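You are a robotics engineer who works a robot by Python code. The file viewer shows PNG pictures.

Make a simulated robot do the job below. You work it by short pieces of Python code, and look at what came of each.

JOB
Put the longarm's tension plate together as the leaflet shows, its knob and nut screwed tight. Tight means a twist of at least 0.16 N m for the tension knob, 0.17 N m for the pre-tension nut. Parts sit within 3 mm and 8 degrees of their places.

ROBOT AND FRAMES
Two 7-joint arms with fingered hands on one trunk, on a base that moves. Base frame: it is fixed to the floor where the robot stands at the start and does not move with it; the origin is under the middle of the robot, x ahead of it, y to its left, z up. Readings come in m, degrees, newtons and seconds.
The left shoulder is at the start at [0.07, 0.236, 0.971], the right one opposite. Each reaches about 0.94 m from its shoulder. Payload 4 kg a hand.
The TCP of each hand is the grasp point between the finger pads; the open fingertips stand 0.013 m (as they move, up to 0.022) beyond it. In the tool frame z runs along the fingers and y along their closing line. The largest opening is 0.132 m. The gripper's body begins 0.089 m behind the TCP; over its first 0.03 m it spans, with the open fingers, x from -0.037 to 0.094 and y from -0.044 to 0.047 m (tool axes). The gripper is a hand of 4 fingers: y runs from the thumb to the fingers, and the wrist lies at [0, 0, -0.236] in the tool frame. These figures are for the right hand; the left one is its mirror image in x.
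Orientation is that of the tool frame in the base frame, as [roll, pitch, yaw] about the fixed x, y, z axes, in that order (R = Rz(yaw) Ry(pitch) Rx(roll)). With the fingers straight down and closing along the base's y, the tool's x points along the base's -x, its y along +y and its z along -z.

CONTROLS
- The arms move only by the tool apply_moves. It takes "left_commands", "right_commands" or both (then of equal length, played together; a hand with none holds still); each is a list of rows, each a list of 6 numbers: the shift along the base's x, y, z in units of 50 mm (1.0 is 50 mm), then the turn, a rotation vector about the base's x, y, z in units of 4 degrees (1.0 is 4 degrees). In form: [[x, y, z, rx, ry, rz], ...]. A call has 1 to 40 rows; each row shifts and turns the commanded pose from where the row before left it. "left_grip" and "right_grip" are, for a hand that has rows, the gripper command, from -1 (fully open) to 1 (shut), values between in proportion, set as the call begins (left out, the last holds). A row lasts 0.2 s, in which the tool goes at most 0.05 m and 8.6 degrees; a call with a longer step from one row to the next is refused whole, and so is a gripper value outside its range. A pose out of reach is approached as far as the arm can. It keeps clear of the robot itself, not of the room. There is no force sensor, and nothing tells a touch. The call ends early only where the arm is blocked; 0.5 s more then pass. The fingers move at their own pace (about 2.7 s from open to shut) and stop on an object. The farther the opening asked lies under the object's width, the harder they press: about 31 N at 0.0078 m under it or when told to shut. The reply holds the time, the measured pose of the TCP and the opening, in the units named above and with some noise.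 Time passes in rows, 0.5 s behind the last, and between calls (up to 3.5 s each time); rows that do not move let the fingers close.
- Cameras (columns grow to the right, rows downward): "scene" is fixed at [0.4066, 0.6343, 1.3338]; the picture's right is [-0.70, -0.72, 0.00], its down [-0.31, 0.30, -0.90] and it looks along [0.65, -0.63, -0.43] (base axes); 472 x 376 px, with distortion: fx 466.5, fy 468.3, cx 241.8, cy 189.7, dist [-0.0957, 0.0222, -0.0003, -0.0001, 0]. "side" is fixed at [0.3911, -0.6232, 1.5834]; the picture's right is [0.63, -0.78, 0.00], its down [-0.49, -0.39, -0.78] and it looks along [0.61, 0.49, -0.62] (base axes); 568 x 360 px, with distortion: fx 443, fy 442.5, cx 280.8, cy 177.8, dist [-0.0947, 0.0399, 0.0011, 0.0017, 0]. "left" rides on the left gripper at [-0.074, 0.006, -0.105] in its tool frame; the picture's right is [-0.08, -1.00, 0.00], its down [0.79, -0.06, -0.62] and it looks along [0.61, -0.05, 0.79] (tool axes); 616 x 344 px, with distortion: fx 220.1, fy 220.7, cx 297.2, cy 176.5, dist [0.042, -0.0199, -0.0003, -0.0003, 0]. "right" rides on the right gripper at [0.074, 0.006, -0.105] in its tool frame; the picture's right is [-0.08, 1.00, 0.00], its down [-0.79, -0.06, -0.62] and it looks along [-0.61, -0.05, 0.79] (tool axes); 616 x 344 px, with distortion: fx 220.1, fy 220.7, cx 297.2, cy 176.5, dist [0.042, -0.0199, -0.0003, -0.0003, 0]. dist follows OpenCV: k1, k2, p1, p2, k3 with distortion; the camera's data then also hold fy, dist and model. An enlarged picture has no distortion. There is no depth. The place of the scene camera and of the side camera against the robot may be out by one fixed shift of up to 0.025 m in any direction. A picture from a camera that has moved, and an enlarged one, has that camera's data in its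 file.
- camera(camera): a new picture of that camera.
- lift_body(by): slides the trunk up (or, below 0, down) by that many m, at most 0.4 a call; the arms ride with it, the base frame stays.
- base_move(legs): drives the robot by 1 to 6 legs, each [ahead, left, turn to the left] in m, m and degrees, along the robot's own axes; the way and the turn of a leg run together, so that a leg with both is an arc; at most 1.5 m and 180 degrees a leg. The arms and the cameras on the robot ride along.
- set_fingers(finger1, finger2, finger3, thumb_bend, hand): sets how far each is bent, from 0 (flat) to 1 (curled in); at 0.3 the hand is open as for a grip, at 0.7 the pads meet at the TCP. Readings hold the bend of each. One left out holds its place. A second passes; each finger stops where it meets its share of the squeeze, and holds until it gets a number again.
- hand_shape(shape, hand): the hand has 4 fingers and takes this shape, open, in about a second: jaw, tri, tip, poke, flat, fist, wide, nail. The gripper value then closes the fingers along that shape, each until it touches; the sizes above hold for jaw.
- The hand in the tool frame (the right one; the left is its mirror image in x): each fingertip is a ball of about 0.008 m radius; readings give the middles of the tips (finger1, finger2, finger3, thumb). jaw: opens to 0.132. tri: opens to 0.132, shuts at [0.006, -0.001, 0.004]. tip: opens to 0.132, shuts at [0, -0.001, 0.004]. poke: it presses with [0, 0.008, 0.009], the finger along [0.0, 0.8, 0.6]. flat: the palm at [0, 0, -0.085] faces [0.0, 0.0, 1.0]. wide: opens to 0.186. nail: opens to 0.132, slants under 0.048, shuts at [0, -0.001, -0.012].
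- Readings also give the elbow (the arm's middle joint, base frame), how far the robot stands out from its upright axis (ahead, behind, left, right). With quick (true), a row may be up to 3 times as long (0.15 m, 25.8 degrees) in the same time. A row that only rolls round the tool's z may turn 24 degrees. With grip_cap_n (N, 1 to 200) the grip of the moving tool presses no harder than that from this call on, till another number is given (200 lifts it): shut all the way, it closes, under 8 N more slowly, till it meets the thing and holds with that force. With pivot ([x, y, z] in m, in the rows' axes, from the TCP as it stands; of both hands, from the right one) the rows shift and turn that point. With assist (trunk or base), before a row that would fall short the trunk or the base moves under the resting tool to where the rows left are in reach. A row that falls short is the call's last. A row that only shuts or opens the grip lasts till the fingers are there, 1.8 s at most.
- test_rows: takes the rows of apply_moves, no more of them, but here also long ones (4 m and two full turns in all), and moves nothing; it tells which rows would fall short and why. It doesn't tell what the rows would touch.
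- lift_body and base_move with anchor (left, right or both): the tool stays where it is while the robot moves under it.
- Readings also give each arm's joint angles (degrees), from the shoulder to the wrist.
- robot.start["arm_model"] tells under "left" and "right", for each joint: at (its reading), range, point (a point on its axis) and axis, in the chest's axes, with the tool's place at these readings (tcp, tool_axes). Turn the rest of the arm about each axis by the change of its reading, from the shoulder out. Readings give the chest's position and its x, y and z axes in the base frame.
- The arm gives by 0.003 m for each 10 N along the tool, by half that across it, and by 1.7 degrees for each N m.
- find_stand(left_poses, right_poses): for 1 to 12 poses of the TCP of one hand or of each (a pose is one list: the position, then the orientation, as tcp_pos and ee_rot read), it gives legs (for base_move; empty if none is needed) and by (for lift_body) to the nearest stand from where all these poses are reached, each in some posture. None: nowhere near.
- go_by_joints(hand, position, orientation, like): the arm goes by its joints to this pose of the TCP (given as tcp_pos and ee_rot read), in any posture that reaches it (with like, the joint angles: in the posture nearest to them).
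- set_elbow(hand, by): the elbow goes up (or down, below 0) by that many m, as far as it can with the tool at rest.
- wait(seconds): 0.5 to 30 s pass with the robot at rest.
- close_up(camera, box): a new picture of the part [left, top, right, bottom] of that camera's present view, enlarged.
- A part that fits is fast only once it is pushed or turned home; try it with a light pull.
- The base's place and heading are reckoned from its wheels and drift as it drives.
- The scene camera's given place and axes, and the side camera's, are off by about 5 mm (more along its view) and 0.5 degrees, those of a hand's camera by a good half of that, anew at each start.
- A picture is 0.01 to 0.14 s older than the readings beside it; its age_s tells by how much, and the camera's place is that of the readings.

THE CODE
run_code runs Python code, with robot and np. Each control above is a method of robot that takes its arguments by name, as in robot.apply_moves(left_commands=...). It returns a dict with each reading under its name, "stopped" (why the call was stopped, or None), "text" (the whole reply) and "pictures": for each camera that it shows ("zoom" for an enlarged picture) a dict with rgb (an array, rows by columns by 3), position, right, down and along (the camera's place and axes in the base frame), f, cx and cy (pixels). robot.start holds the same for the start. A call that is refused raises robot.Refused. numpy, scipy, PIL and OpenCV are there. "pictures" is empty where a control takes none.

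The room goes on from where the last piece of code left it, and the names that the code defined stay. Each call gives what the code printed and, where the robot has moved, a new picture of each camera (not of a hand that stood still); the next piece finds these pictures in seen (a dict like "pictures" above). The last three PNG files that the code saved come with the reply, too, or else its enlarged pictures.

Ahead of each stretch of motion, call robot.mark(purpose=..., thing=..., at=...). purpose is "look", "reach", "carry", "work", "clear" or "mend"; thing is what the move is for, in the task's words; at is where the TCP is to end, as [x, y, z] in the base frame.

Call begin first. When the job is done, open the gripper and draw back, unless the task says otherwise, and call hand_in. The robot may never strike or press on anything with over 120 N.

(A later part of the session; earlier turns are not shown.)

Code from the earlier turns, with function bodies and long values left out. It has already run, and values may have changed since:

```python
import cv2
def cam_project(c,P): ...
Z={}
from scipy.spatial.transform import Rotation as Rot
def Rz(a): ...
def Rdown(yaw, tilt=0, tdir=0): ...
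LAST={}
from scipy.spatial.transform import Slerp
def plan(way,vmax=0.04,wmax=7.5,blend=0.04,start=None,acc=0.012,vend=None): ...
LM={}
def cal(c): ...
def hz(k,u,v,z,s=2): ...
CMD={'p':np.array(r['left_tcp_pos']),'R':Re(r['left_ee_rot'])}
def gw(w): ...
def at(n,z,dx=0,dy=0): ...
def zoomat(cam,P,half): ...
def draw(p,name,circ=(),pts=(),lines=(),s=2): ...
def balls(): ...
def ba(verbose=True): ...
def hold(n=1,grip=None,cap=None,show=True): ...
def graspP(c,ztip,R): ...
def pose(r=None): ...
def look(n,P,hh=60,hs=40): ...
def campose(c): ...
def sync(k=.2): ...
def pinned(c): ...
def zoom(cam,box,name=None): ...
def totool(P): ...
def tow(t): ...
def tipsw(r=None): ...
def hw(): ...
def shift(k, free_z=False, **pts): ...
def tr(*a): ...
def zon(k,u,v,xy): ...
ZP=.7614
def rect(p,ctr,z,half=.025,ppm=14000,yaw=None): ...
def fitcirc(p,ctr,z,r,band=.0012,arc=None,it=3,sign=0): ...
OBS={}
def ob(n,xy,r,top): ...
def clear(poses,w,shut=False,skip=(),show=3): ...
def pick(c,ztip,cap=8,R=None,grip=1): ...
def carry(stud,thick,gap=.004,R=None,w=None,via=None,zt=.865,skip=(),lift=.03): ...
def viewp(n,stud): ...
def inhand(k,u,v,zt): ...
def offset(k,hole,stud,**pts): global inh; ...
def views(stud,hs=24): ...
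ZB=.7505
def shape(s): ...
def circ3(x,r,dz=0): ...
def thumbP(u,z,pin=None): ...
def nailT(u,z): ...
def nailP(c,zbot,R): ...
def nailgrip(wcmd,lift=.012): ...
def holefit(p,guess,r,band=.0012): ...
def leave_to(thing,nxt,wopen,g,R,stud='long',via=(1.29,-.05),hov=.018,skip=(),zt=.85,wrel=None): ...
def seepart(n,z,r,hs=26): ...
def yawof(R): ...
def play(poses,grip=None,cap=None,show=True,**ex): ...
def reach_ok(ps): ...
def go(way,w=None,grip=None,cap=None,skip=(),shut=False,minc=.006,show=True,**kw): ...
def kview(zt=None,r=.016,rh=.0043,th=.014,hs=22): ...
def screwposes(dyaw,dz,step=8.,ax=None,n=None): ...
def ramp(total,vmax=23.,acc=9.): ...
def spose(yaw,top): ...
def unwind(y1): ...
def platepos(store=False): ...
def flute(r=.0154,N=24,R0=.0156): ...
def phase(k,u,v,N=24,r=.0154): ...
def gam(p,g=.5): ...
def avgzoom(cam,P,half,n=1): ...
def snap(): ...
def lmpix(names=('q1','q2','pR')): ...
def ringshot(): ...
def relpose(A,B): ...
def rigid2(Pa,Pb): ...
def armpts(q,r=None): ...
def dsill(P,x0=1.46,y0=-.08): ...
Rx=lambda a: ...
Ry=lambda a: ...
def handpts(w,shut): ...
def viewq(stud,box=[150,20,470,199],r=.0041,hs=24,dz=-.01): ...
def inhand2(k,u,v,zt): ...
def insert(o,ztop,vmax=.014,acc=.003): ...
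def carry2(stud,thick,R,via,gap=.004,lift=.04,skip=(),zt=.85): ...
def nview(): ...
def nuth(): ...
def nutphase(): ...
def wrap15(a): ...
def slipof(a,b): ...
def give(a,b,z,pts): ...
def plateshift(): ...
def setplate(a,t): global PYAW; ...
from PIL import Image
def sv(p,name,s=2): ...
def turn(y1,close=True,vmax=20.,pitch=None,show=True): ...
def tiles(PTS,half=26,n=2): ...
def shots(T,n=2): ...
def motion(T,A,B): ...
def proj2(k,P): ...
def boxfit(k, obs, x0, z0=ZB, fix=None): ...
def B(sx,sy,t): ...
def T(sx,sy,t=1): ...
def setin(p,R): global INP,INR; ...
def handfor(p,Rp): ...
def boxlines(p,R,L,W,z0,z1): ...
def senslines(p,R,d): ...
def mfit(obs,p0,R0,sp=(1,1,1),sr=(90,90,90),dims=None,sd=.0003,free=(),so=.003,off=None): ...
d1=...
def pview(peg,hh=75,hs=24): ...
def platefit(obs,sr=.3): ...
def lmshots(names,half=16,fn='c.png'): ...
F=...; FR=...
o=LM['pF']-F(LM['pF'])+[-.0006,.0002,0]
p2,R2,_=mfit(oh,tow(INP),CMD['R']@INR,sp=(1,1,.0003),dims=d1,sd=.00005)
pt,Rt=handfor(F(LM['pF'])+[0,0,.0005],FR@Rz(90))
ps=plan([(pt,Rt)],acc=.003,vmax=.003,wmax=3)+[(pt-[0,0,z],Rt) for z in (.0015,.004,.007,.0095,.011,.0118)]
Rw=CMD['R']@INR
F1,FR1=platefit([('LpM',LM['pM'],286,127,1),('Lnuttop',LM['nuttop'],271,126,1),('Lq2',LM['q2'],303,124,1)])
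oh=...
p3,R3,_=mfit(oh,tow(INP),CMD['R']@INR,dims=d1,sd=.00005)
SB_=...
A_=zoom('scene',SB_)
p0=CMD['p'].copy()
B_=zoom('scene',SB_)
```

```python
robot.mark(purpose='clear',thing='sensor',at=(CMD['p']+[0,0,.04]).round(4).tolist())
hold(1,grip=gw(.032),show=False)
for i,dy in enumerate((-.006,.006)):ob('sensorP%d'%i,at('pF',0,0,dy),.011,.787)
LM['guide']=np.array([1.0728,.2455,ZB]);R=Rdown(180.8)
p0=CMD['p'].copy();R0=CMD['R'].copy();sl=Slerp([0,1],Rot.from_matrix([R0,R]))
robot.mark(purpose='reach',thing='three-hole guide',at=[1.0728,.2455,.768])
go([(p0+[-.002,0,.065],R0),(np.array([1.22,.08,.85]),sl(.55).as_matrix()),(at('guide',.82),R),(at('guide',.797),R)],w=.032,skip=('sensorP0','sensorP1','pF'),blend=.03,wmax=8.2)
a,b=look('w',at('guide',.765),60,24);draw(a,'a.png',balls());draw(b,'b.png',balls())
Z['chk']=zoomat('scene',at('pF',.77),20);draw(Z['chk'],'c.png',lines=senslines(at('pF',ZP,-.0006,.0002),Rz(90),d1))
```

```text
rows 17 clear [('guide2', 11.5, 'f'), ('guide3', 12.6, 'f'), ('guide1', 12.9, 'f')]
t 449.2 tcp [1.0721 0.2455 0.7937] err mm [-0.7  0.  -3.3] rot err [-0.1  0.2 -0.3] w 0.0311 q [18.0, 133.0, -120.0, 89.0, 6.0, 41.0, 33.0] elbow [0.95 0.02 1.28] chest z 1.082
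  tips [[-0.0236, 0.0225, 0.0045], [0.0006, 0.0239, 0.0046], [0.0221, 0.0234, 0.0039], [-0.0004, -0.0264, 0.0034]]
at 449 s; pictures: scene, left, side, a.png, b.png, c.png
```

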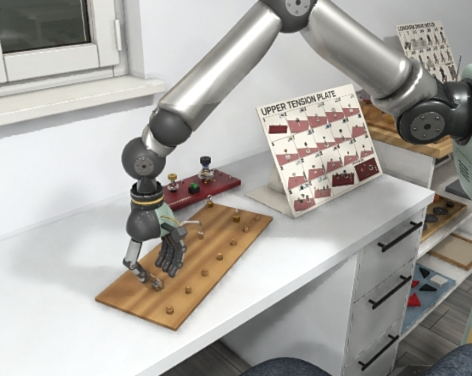

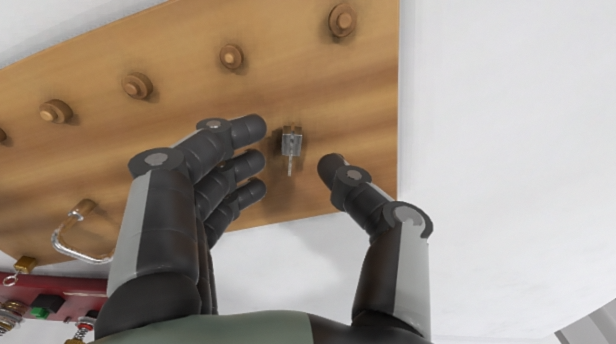

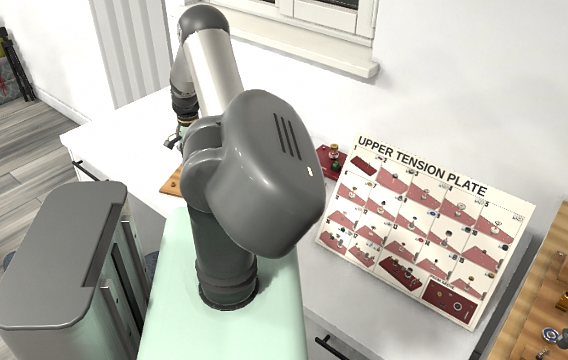

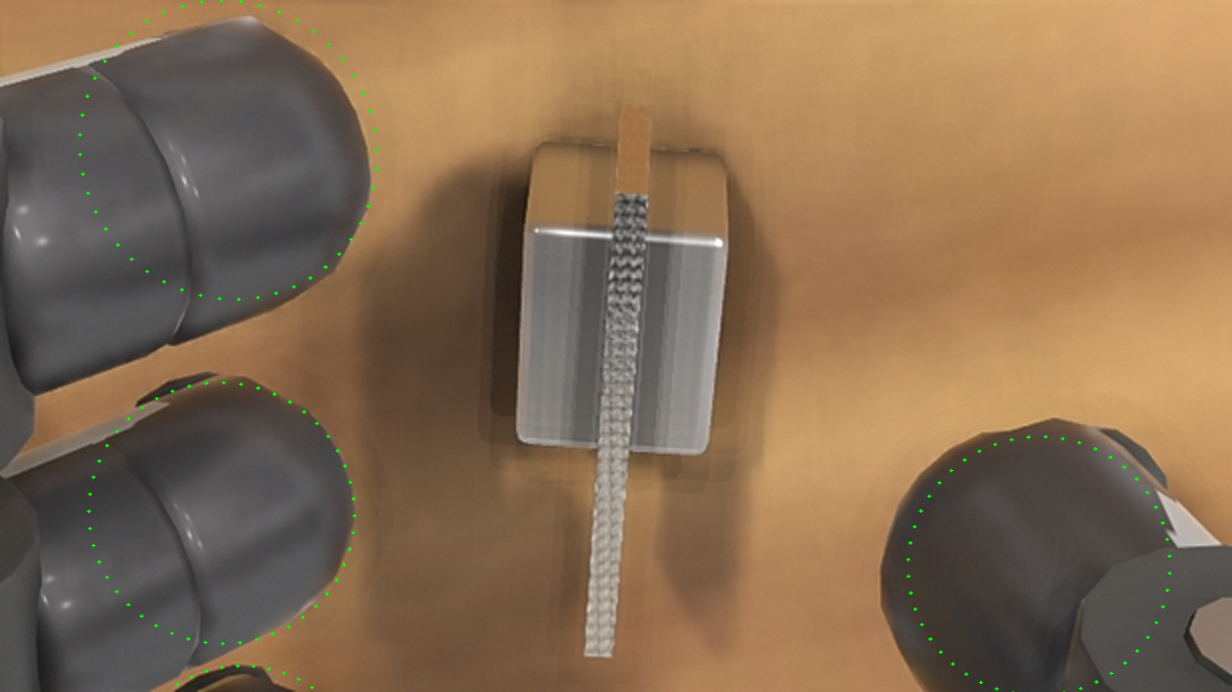

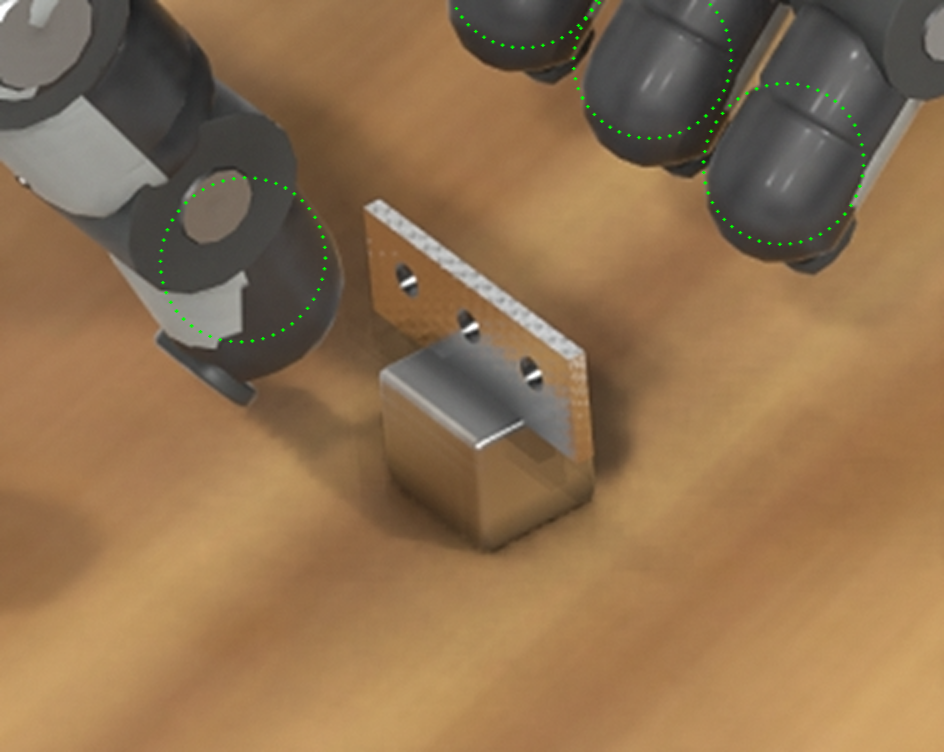

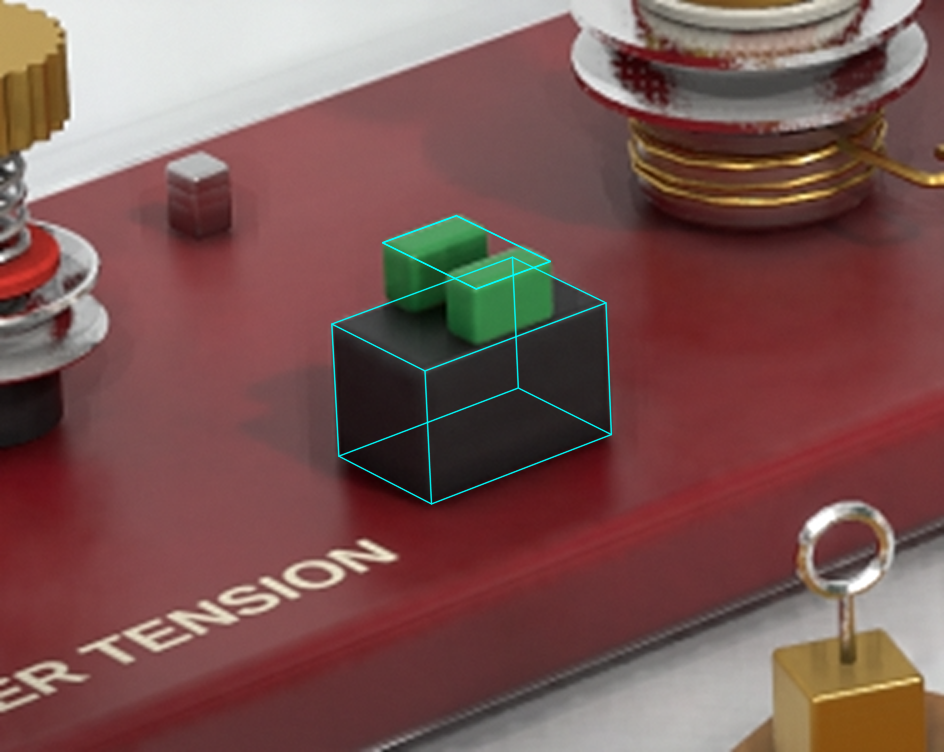

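```python
DG=[.0175,.013,.0133,.0361,.002,.0128]
oh=[('wh',B(1,1,1),526,229),('wh',B(1,-1,1),730,240),('wh',B(1,1,0),536,141),('wh',B(1,-1,0),726,153),('wh',B(-1,1,1),516,444),('wh',B(-1,-1,1),707,456),('wh',T(1,1),615,193),('wh',T(1,-1),648,195),('wh',T(-1,1),584,656),('wh',T(-1,-1),612,658),('wh',T(1,1,0),620,105),('wh',T(1,-1,0),651,107)]
os_=[('ws',B(-1,-1,1),379,373),('ws',B(1,-1,1),477,447),('ws',B(1,-1,0),487,553),('ws',B(1,1,0),595,497),('ws',T(-1,-1),364,208),('ws',T(-1,1),377,198),('ws',T(1,-1),571,361),('ws',T(1,1),585,352)]
pG,RG,dG=mfit(oh+os_,LM['guide']+[0,0,.003],Rz(180.8),sr=(.2,.2,90),dims=DG,sd=.0005,free=('ws',),so=.001,off={'ws':np.array([-.0005,0,-.003])})
print(totool(pG))
```

```text
pos [1.0734 0.2455 0.7552] yaw -179.0 lean xy [-0.  -0.2] dims [17.3 13.8 13.5 35.9  2.  12.7] sig [0.36 0.05 0.65 0.12 0.15 0.1 ] rms 0.9 {'ws': array([-0.3,  0.3, -0.7])}
[ 0.00055828 -0.00003061  0.04182133]
at 449 s; pictures: none, as the robot has not moved
```

```python
R=Rdown(181,4.5,271);c=np.array([1.0732,.2455,.7547+.0112]);g=c-R@np.array([.0003,.0003,.0046]);print(g)
ps=plan([(g,R)],acc=.006,vmax=.015);assert reach_ok(ps);play(ps,show=False)
hold(2,grip=gw(.007),cap=12)
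a,b=look('w',at('guide',.77),60,24);draw(a,'a.png',balls());draw(b,'b.png',balls())
```

```text
[1.07288853 0.24615465 0.77046228]
t 452.0 tcp [1.0732 0.2456 0.7676] err mm [ 0.3 -0.6 -2.9] rot err [ 0.3  0.1 -0.1] w 0.0107 q [24.0, 129.0, -124.0, 85.0, 7.0, 44.0, 33.0] elbow [0.96 0.03 1.26] chest z 1.082
  tips [[-0.0239, 0.0095, 0.003], [0.0001, 0.0154, 0.0062], [0.0223, 0.0089, 0.0025], [0.0009, -0.0119, 0.0017]]
at 452 s; pictures: scene, left, side, a.png, b.png
```

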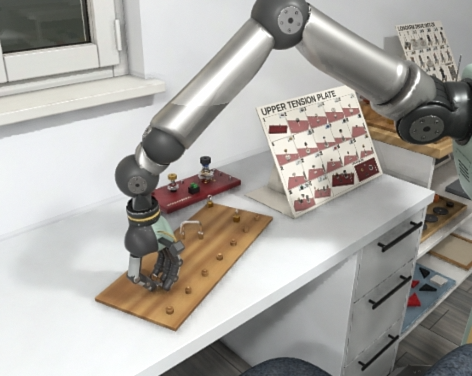

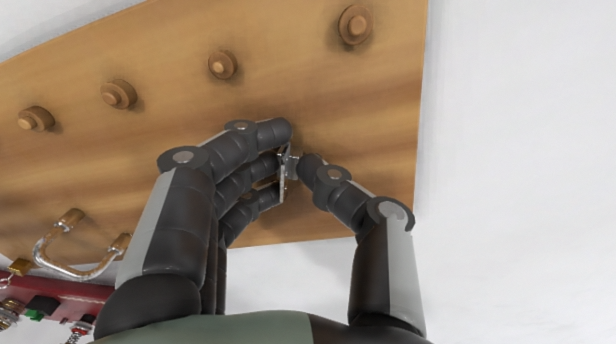

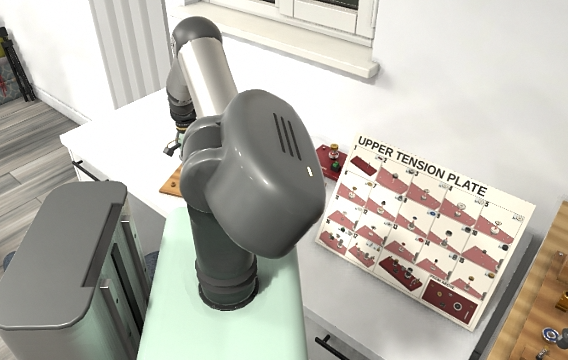

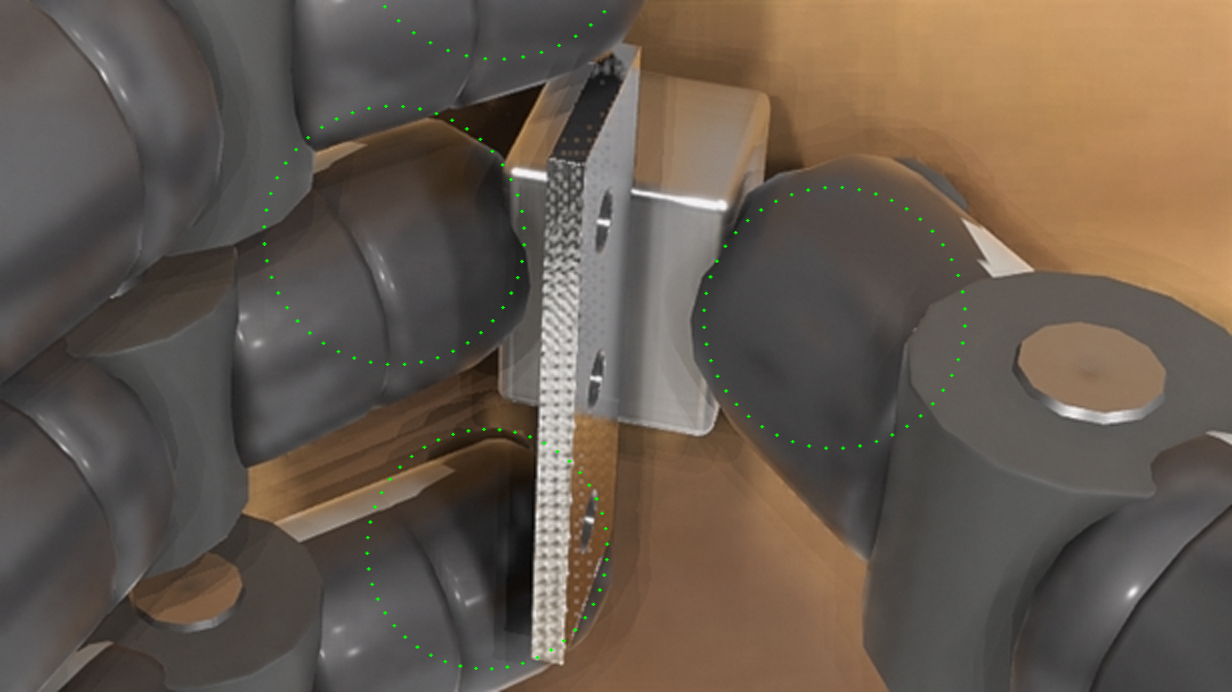

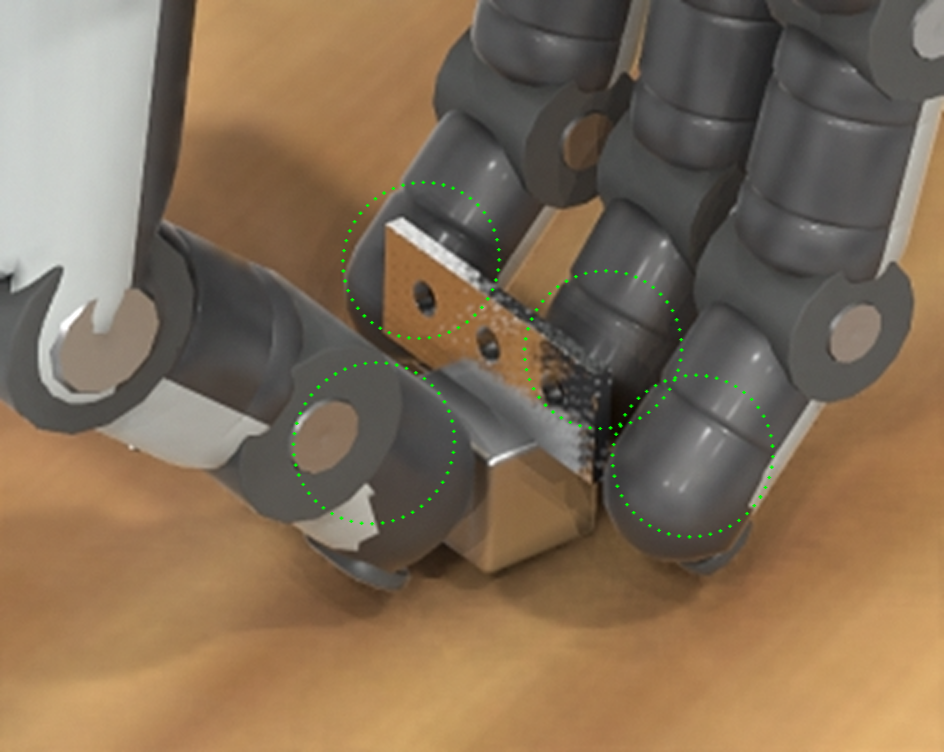

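```python
oh=[('wh',B(1,1,1),506,170),('wh',B(1,-1,1),732,205),('wh',B(1,-1,0),772,93),('wh',B(-1,1,1),498,398),('wh',B(-1,-1,1),711,438),('wh',T(1,1),548,157),('wh',T(1,-1),584,162),('wh',T(-1,1),532,659),('wh',T(-1,-1),563,665),('wh',T(1,-1,0),641,47)]
os_=[('ws',B(1,-1,1),491,461),('ws',B(1,-1,0),491,575),('ws',B(1,1,0),596,527),('ws',T(-1,-1),386,225),('ws',T(-1,1),402,216),('ws',T(1,-1,0),593,483)]
p1,R1,_=mfit(oh+os_,pG,RG,dims=dG,sd=.0001,free=('ws',),so=.001,off={'ws':np.array([-.0008,.0003,-.0037])});setin(p1,R1)
for t in LAST['left_fingertips']:print((INR.T@(np.array(t)-INP)*1e3).round(1))
```

```text
pos [1.0734 0.2459 0.7566] yaw -178.3 lean xy [ 0.  -7.1] dims [17.3 13.7 13.4 35.9  2.  12.7] sig [0.25 0.06 0.34 0.16 0.18 0.1 ] rms 1.1 {'ws': array([-0. , -0.6,  0.1])}
in hand [ 0.0005 -0.0009  0.0139] axes [[-1.0, 0.013, -0.002], [0.012, 0.98, 0.201], [0.004, 0.201, -0.98]]
[24.5  7.7 12.8]
[ 0.6 14.4 10.8]
[-21.7   7.6  13.1]
[ -0.6 -13.2   9.7]
at 452 s; pictures: none, as the robot has not moved
```

```python
for i in range(5):del OBS['guide%d'%i]
INR=Rot.from_rotvec([np.radians(5),0,0]).as_matrix()@INR;print(INR.round(3))
if abs(INR[1,2])>.2:INR=Rot.from_rotvec([np.radians(-10),0,0]).as_matrix()@INR;print(INR.round(3))
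pt,Rt=handfor(at('pM',LM['pM'][2]+.010,.001,-.001),Rz(270))
robot.mark(purpose='carry',thing='three-hole guide',at=handfor(at('pM',ZP),Rz(270))[0].round(4).tolist())
p0=CMD['p'].copy();sl=Slerp([0,1],Rot.from_matrix([CMD['R'],Rt]))
go([(p0+[.004,-.004,.05],sl(.05).as_matrix()),(np.array([1.2,.12,.85]),sl(.45).as_matrix()),(pt+[-.004,0,.065],Rt),(pt,Rt)],shut=True,w=.014,skip=('pM',),blend=.035,wmax=8.2)
pview('pM',60,20)
def guidelines(p,R,d): return boxlines(p,R,d[0],d[1],0,d[2])+boxlines(p,R,d[3],d[4],d[2],d[2]+d[5])
draw(Z['ph'],'a.png');draw(Z['ps'],'b.png',pts=[LM['pM']])
LM['tabs']=at('pF',ZP+.0253)
lmshots(['pL','nuttop'],half=26)
```

```text
[[-1.     0.013 -0.002]
 [ 0.012  0.958  0.285]
 [ 0.005  0.285 -0.958]]
[[-1.     0.013 -0.002]
 [ 0.012  0.993  0.115]
 [ 0.003  0.115 -0.993]]
rows 18 clear [('ped_dome', 22.9, 'f'), ('sensorP0', 23.4, 'th'), ('sensorP1', 26.7, 'th')]
t 456.1 tcp [ 1.422  -0.0858  0.79  ] err mm [-0.9  0.7 -3.5] rot err [-0.  -0.  -0.2] w 0.0081 q [-24.0, 119.0, -28.0, 69.0, -38.0, 38.0, 138.0] elbow [ 1.1  -0.09  1.21] chest z 1.0799
  tips [[-0.0231, 0.0086, 0.0046], [0.0007, 0.0137, 0.0059], [0.0227, 0.0087, 0.0036], [0.0001, -0.0127, 0.0031]]
at 456 s; pictures: scene, left, side, a.png, b.png, c.png
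```

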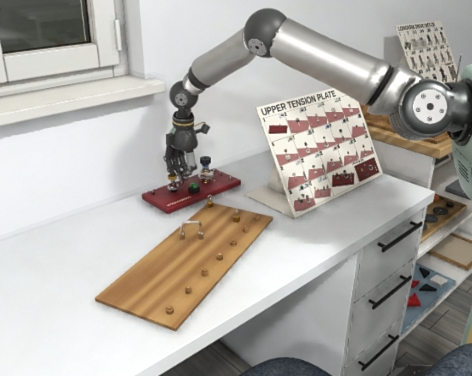

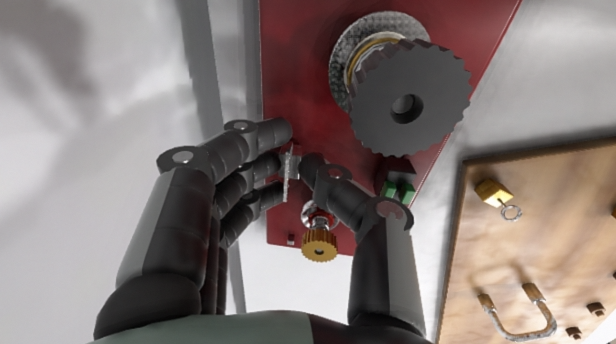

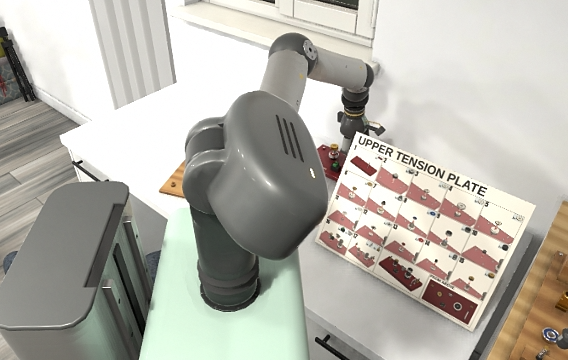

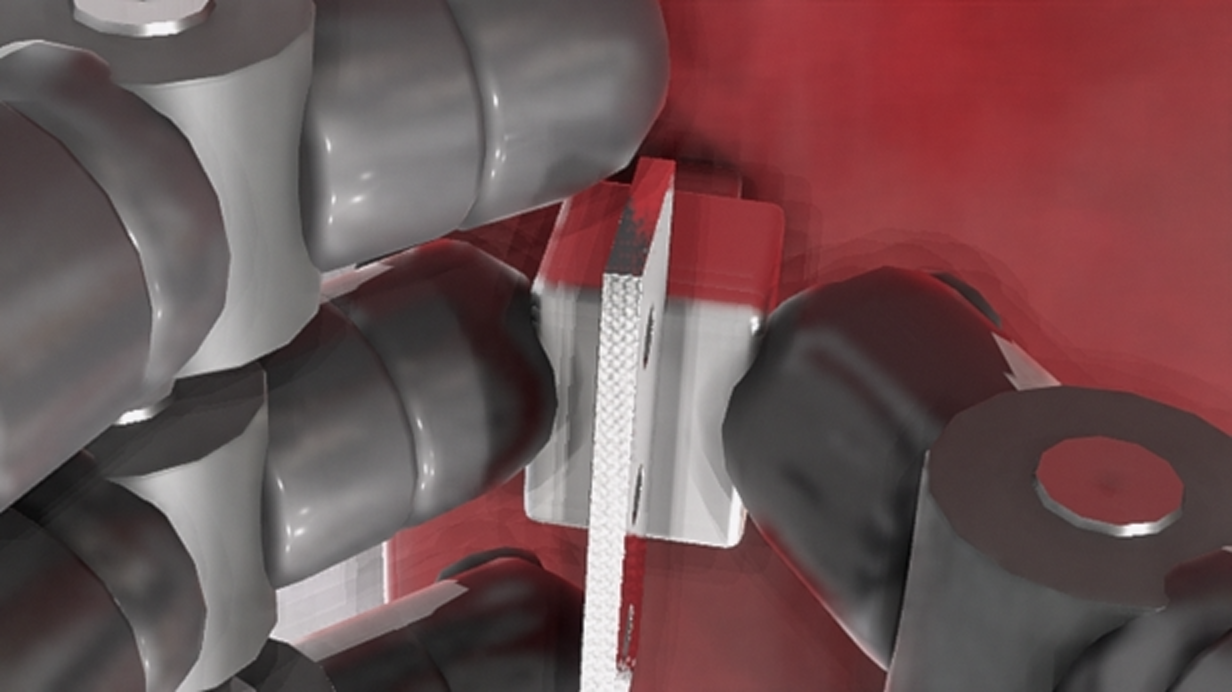

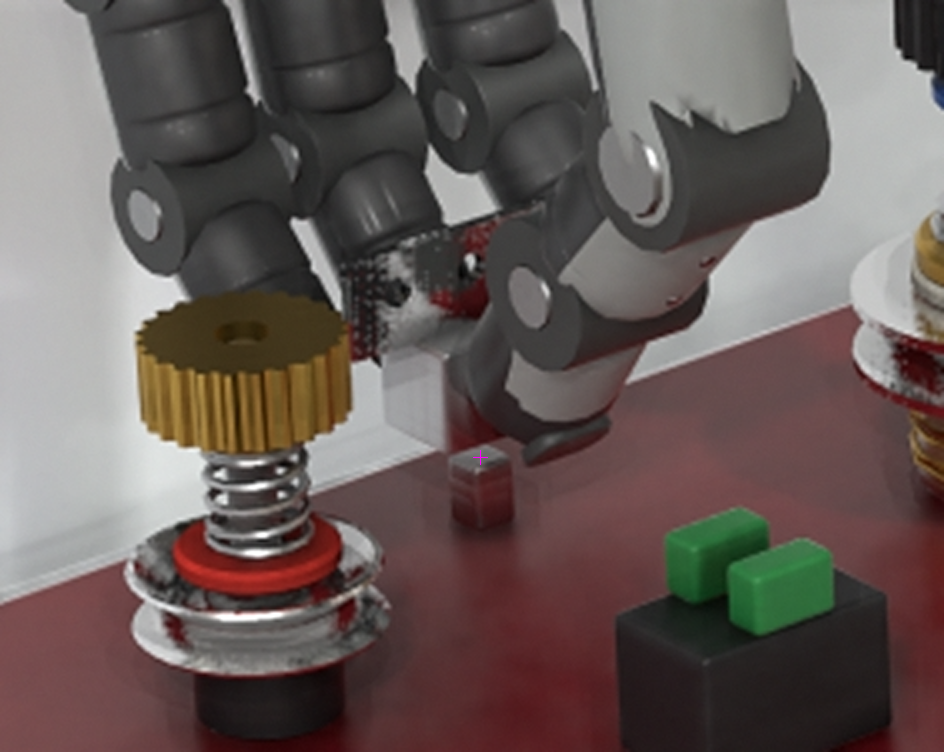

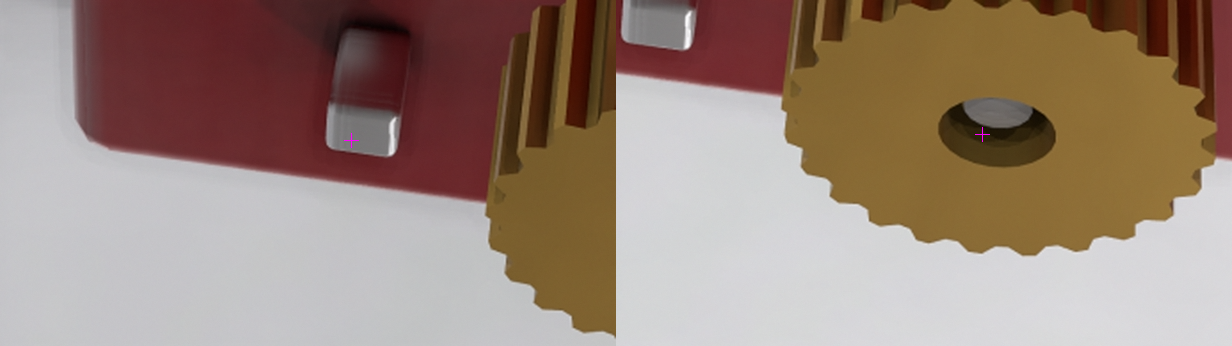

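```python
oh=[('ph',B(1,1,1),534,286),('ph',B(1,-1,1),763,311),('ph',B(1,-1,0),786,204),('ph',B(-1,1,1),523,521),('ph',B(-1,-1,1),741,549),('ph',T(1,1),604,273),('ph',T(1,-1),641,276),('ph',T(1,-1,0),676,160),('ph',T(1,1,0),640,157)]
os_=[('ps',B(-1,1,0),384,423),('ps',B(-1,-1,0),446,453)]
p2,R2,_=mfit(oh,tow(INP),CMD['R']@INR,dims=dG,sd=.00005)
LP=[('LpL',LM['pL'],363,130,1),('Lnuttop',LM['nuttop'],381,132,1),('ph',at('pM',ZP,-.00275,-.00275),743,176,2)]
Z['Lknobtop']=zoomat('left',LM['knobtop'],36);draw(Z['Lknobtop'],'c.png',pts=[LM['knobtop']])
F,FR=platefit(LP);print('part - peg',((p2-F(LM['pM']))*1e3).round(2))
o=LM['pM']-F(LM['pM']);print(hz('ps',481,458,LM['pM'][2])-LM['pM'])
draw(Z['ps'],'b.png',lines=guidelines(p2+o,R2,dG)+boxlines(at('pM',ZP),np.eye(3),.0055,.0055,0,.0083))
draw(Z['ph'],'a.png',lines=guidelines(p2,R2,dG)+boxlines(F(at('pM',ZP)),np.eye(3),.0055,.0055,0,0))
```

```text
pos [ 1.4236 -0.0861  0.7788] yaw -90.3 lean xy [ 0.2 -0.6] dims [17.4 13.7 13.5 35.9  2.  12.7] sig [0.07 0.28 0.4  0.18 0.19 0.15] rms 1.13 {}
shift mm [ 0.59 -1.    4.15] rot [-0.32  0.13  0.21] res mm [0.15 0.15 0.06]
part - peg [0.5  0.08 4.98]
[-0.00049773  0.0002423   0.        ]
at 456 s; pictures: c.png, b.png, a.png
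```

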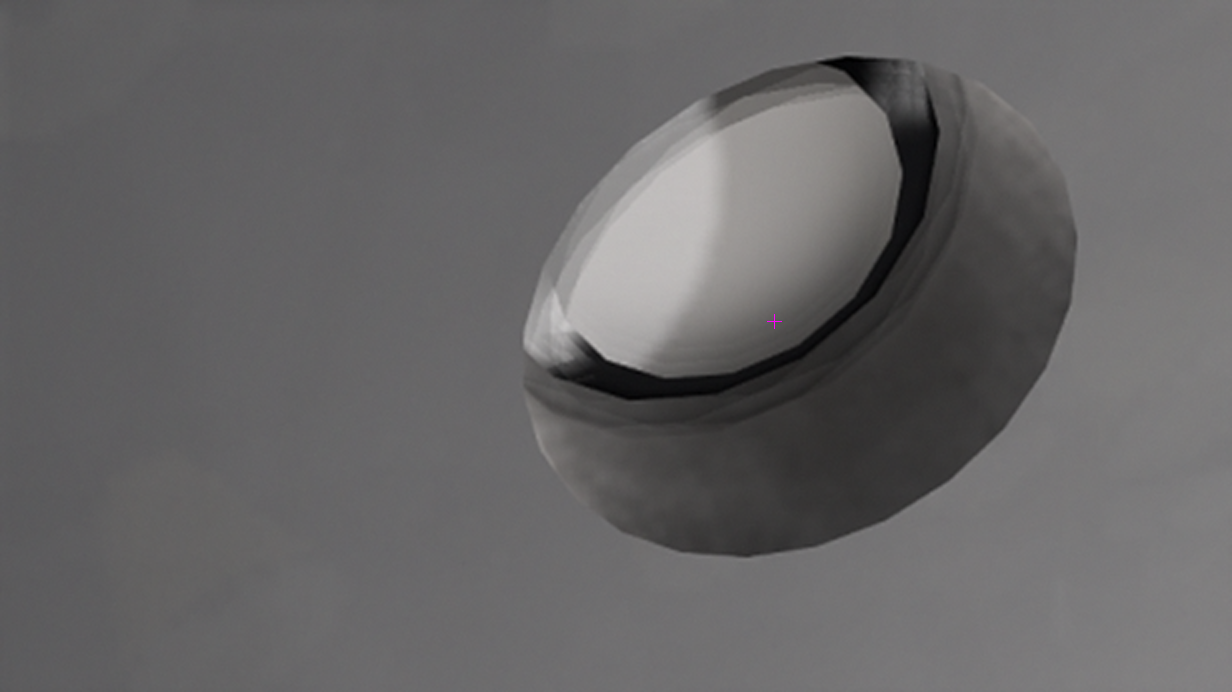

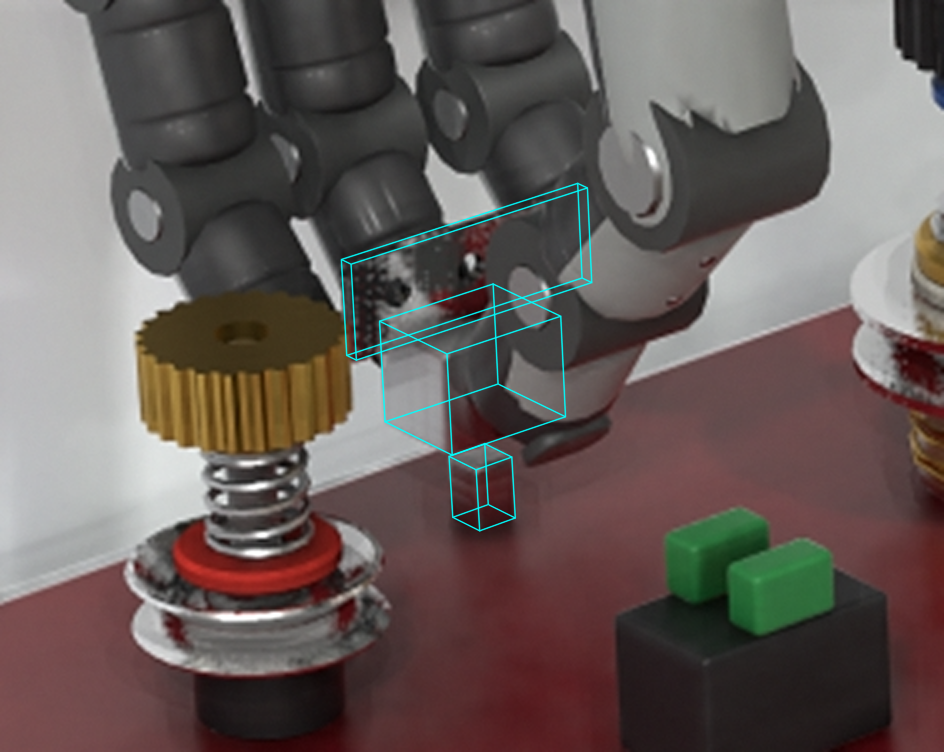

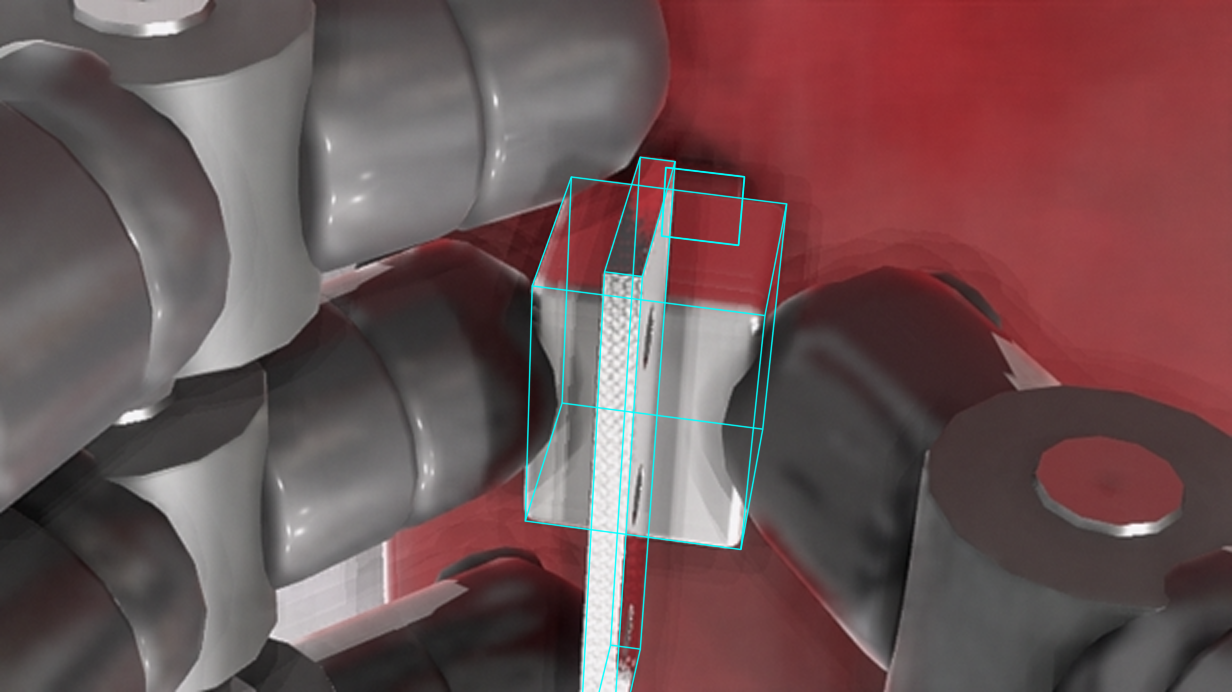

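```python
setin(p2,R2)
pt,Rt=handfor(F(LM['pM'])+[0,0,.0008],FR@Rz(270))
robot.mark(purpose='work',thing='three-hole guide',at=(pt-[0,0,.0125]).round(4).tolist())
ps=plan([(pt,Rt)],acc=.003,vmax=.003,wmax=3)+[(pt-[0,0,z],Rt) for z in (.0017,.004,.007,.0098,.0117,.0125)];assert reach_ok(ps);play(ps)
pview('pM',60,20);Rw=CMD['R']@INR
draw(Z['ph'],'a.png',lines=guidelines(tow(INP),Rw,dG));draw(gam(Z['ps'],.7),'b.png',lines=guidelines(at('pM',ZP,-.0005,.0002),Rz(90),dG))
lmshots(['pL','nuttop'],half=26)
```

```text
in hand [ 0.0005 -0.0009  0.0148] axes [[-1.0, 0.008, -0.013], [0.006, 0.993, 0.118], [0.013, 0.118, -0.993]]
t 458.4 tcp [ 1.4212 -0.0861  0.7776] err mm [-1.1  0.3  0.7] rot err [ 0.2  0.2 -0.2] w 0.0073 q [-26.0, 117.0, -26.0, 68.0, -38.0, 37.0, 138.0] elbow [ 1.1  -0.09  1.2 ] chest z 1.0805
  tips [[-0.0222, 0.01, 0.0046], [0.0007, 0.0137, 0.0059], [0.0235, 0.0105, 0.0051], [0.0001, -0.0127, 0.0031]]
at 458 s; pictures: scene, left, side, a.png, b.png, c.png
```

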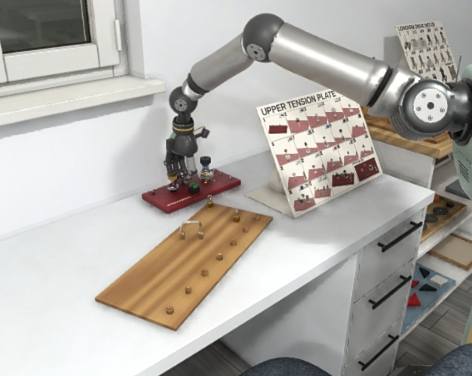

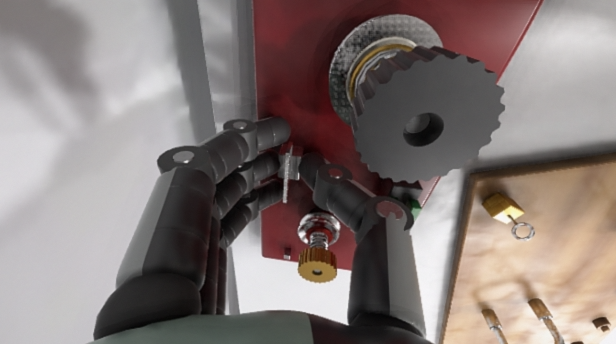

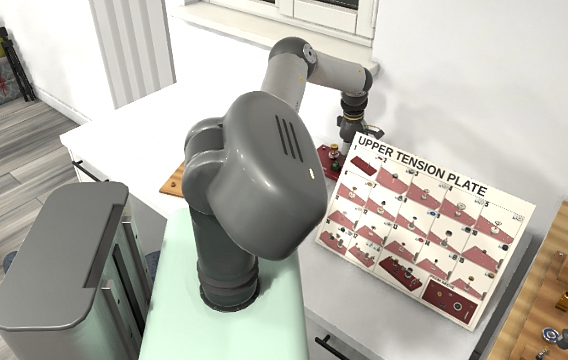

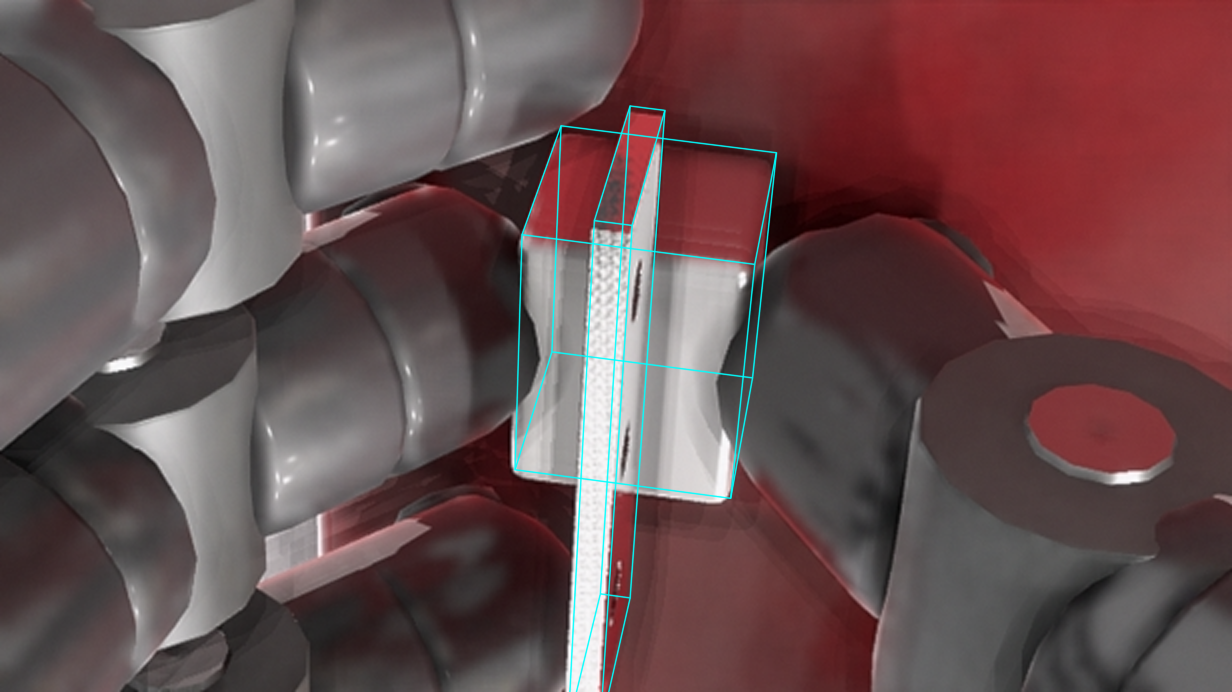

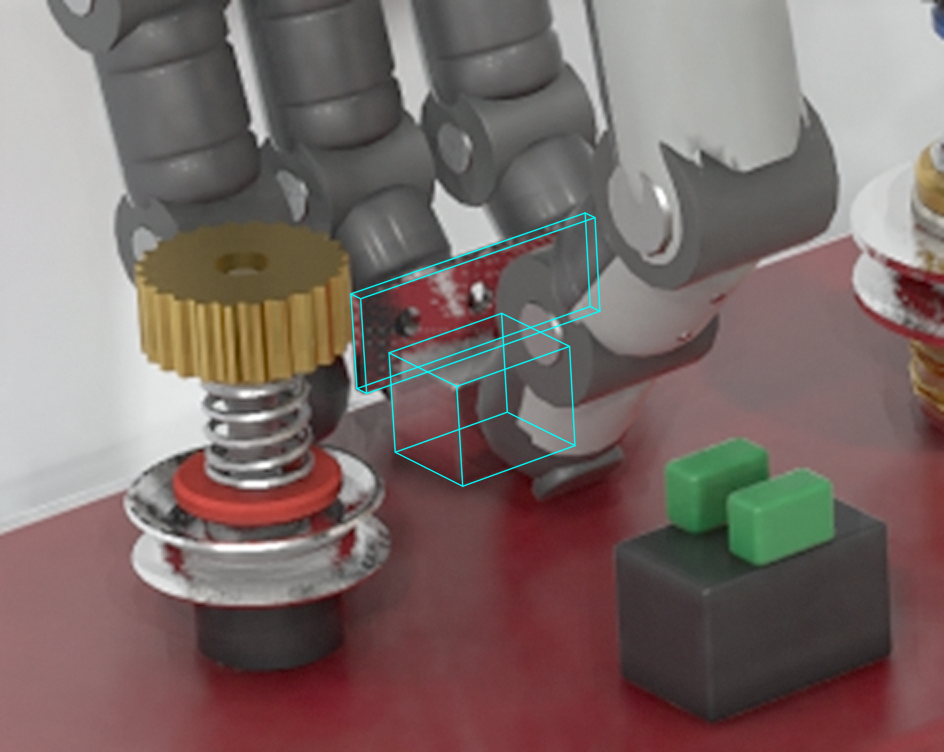

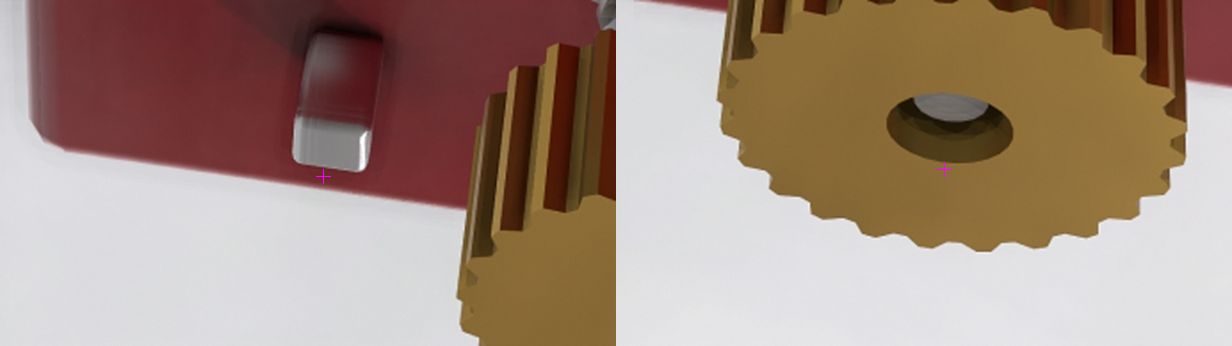

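```python
def pull(P,dz=.005,g=.7):
    u=cam_project(cal(robot.camera(camera='scene')['pictures']['scene']),P)[0];bx=[int(x) for x in np.r_[u-[15,12],u+[15,12]]]
    A_=zoom('scene',bx);p0=CMD['p'].copy()
    play([(p0+[0,0,z],CMD['R']) for z in (dz/2,dz)])
    B_=zoom('scene',bx);Z['A_']=A_;Z['B_']=B_
    d=np.clip(128+2*(B_['rgb'].astype(int)-A_['rgb']),0,255).astype(np.uint8)
    Image.fromarray(np.hstack([gam(A_,g)['rgb'],gam(B_,g)['rgb'],d])).save('b.png')
pull(at('pM',.775))
lmshots(['pL','nuttop'],half=26)
```

```text
t 459.3 tcp [ 1.4219 -0.0861  0.7781] err mm [-0.4  0.3 -3.8] rot err [ 0.1  0.2 -0.2] w 0.008 q [-25.0, 117.0, -26.0, 68.0, -38.0, 37.0, 138.0] elbow [ 1.1  -0.09  1.2 ] chest z 1.0797
  tips [[-0.0225, 0.0091, 0.0039], [0.0007, 0.0137, 0.0059], [0.0228, 0.0087, 0.0043], [0.0002, -0.0145, 0.0045]]
at 459 s; pictures: scene, side, b.png, c.png
```

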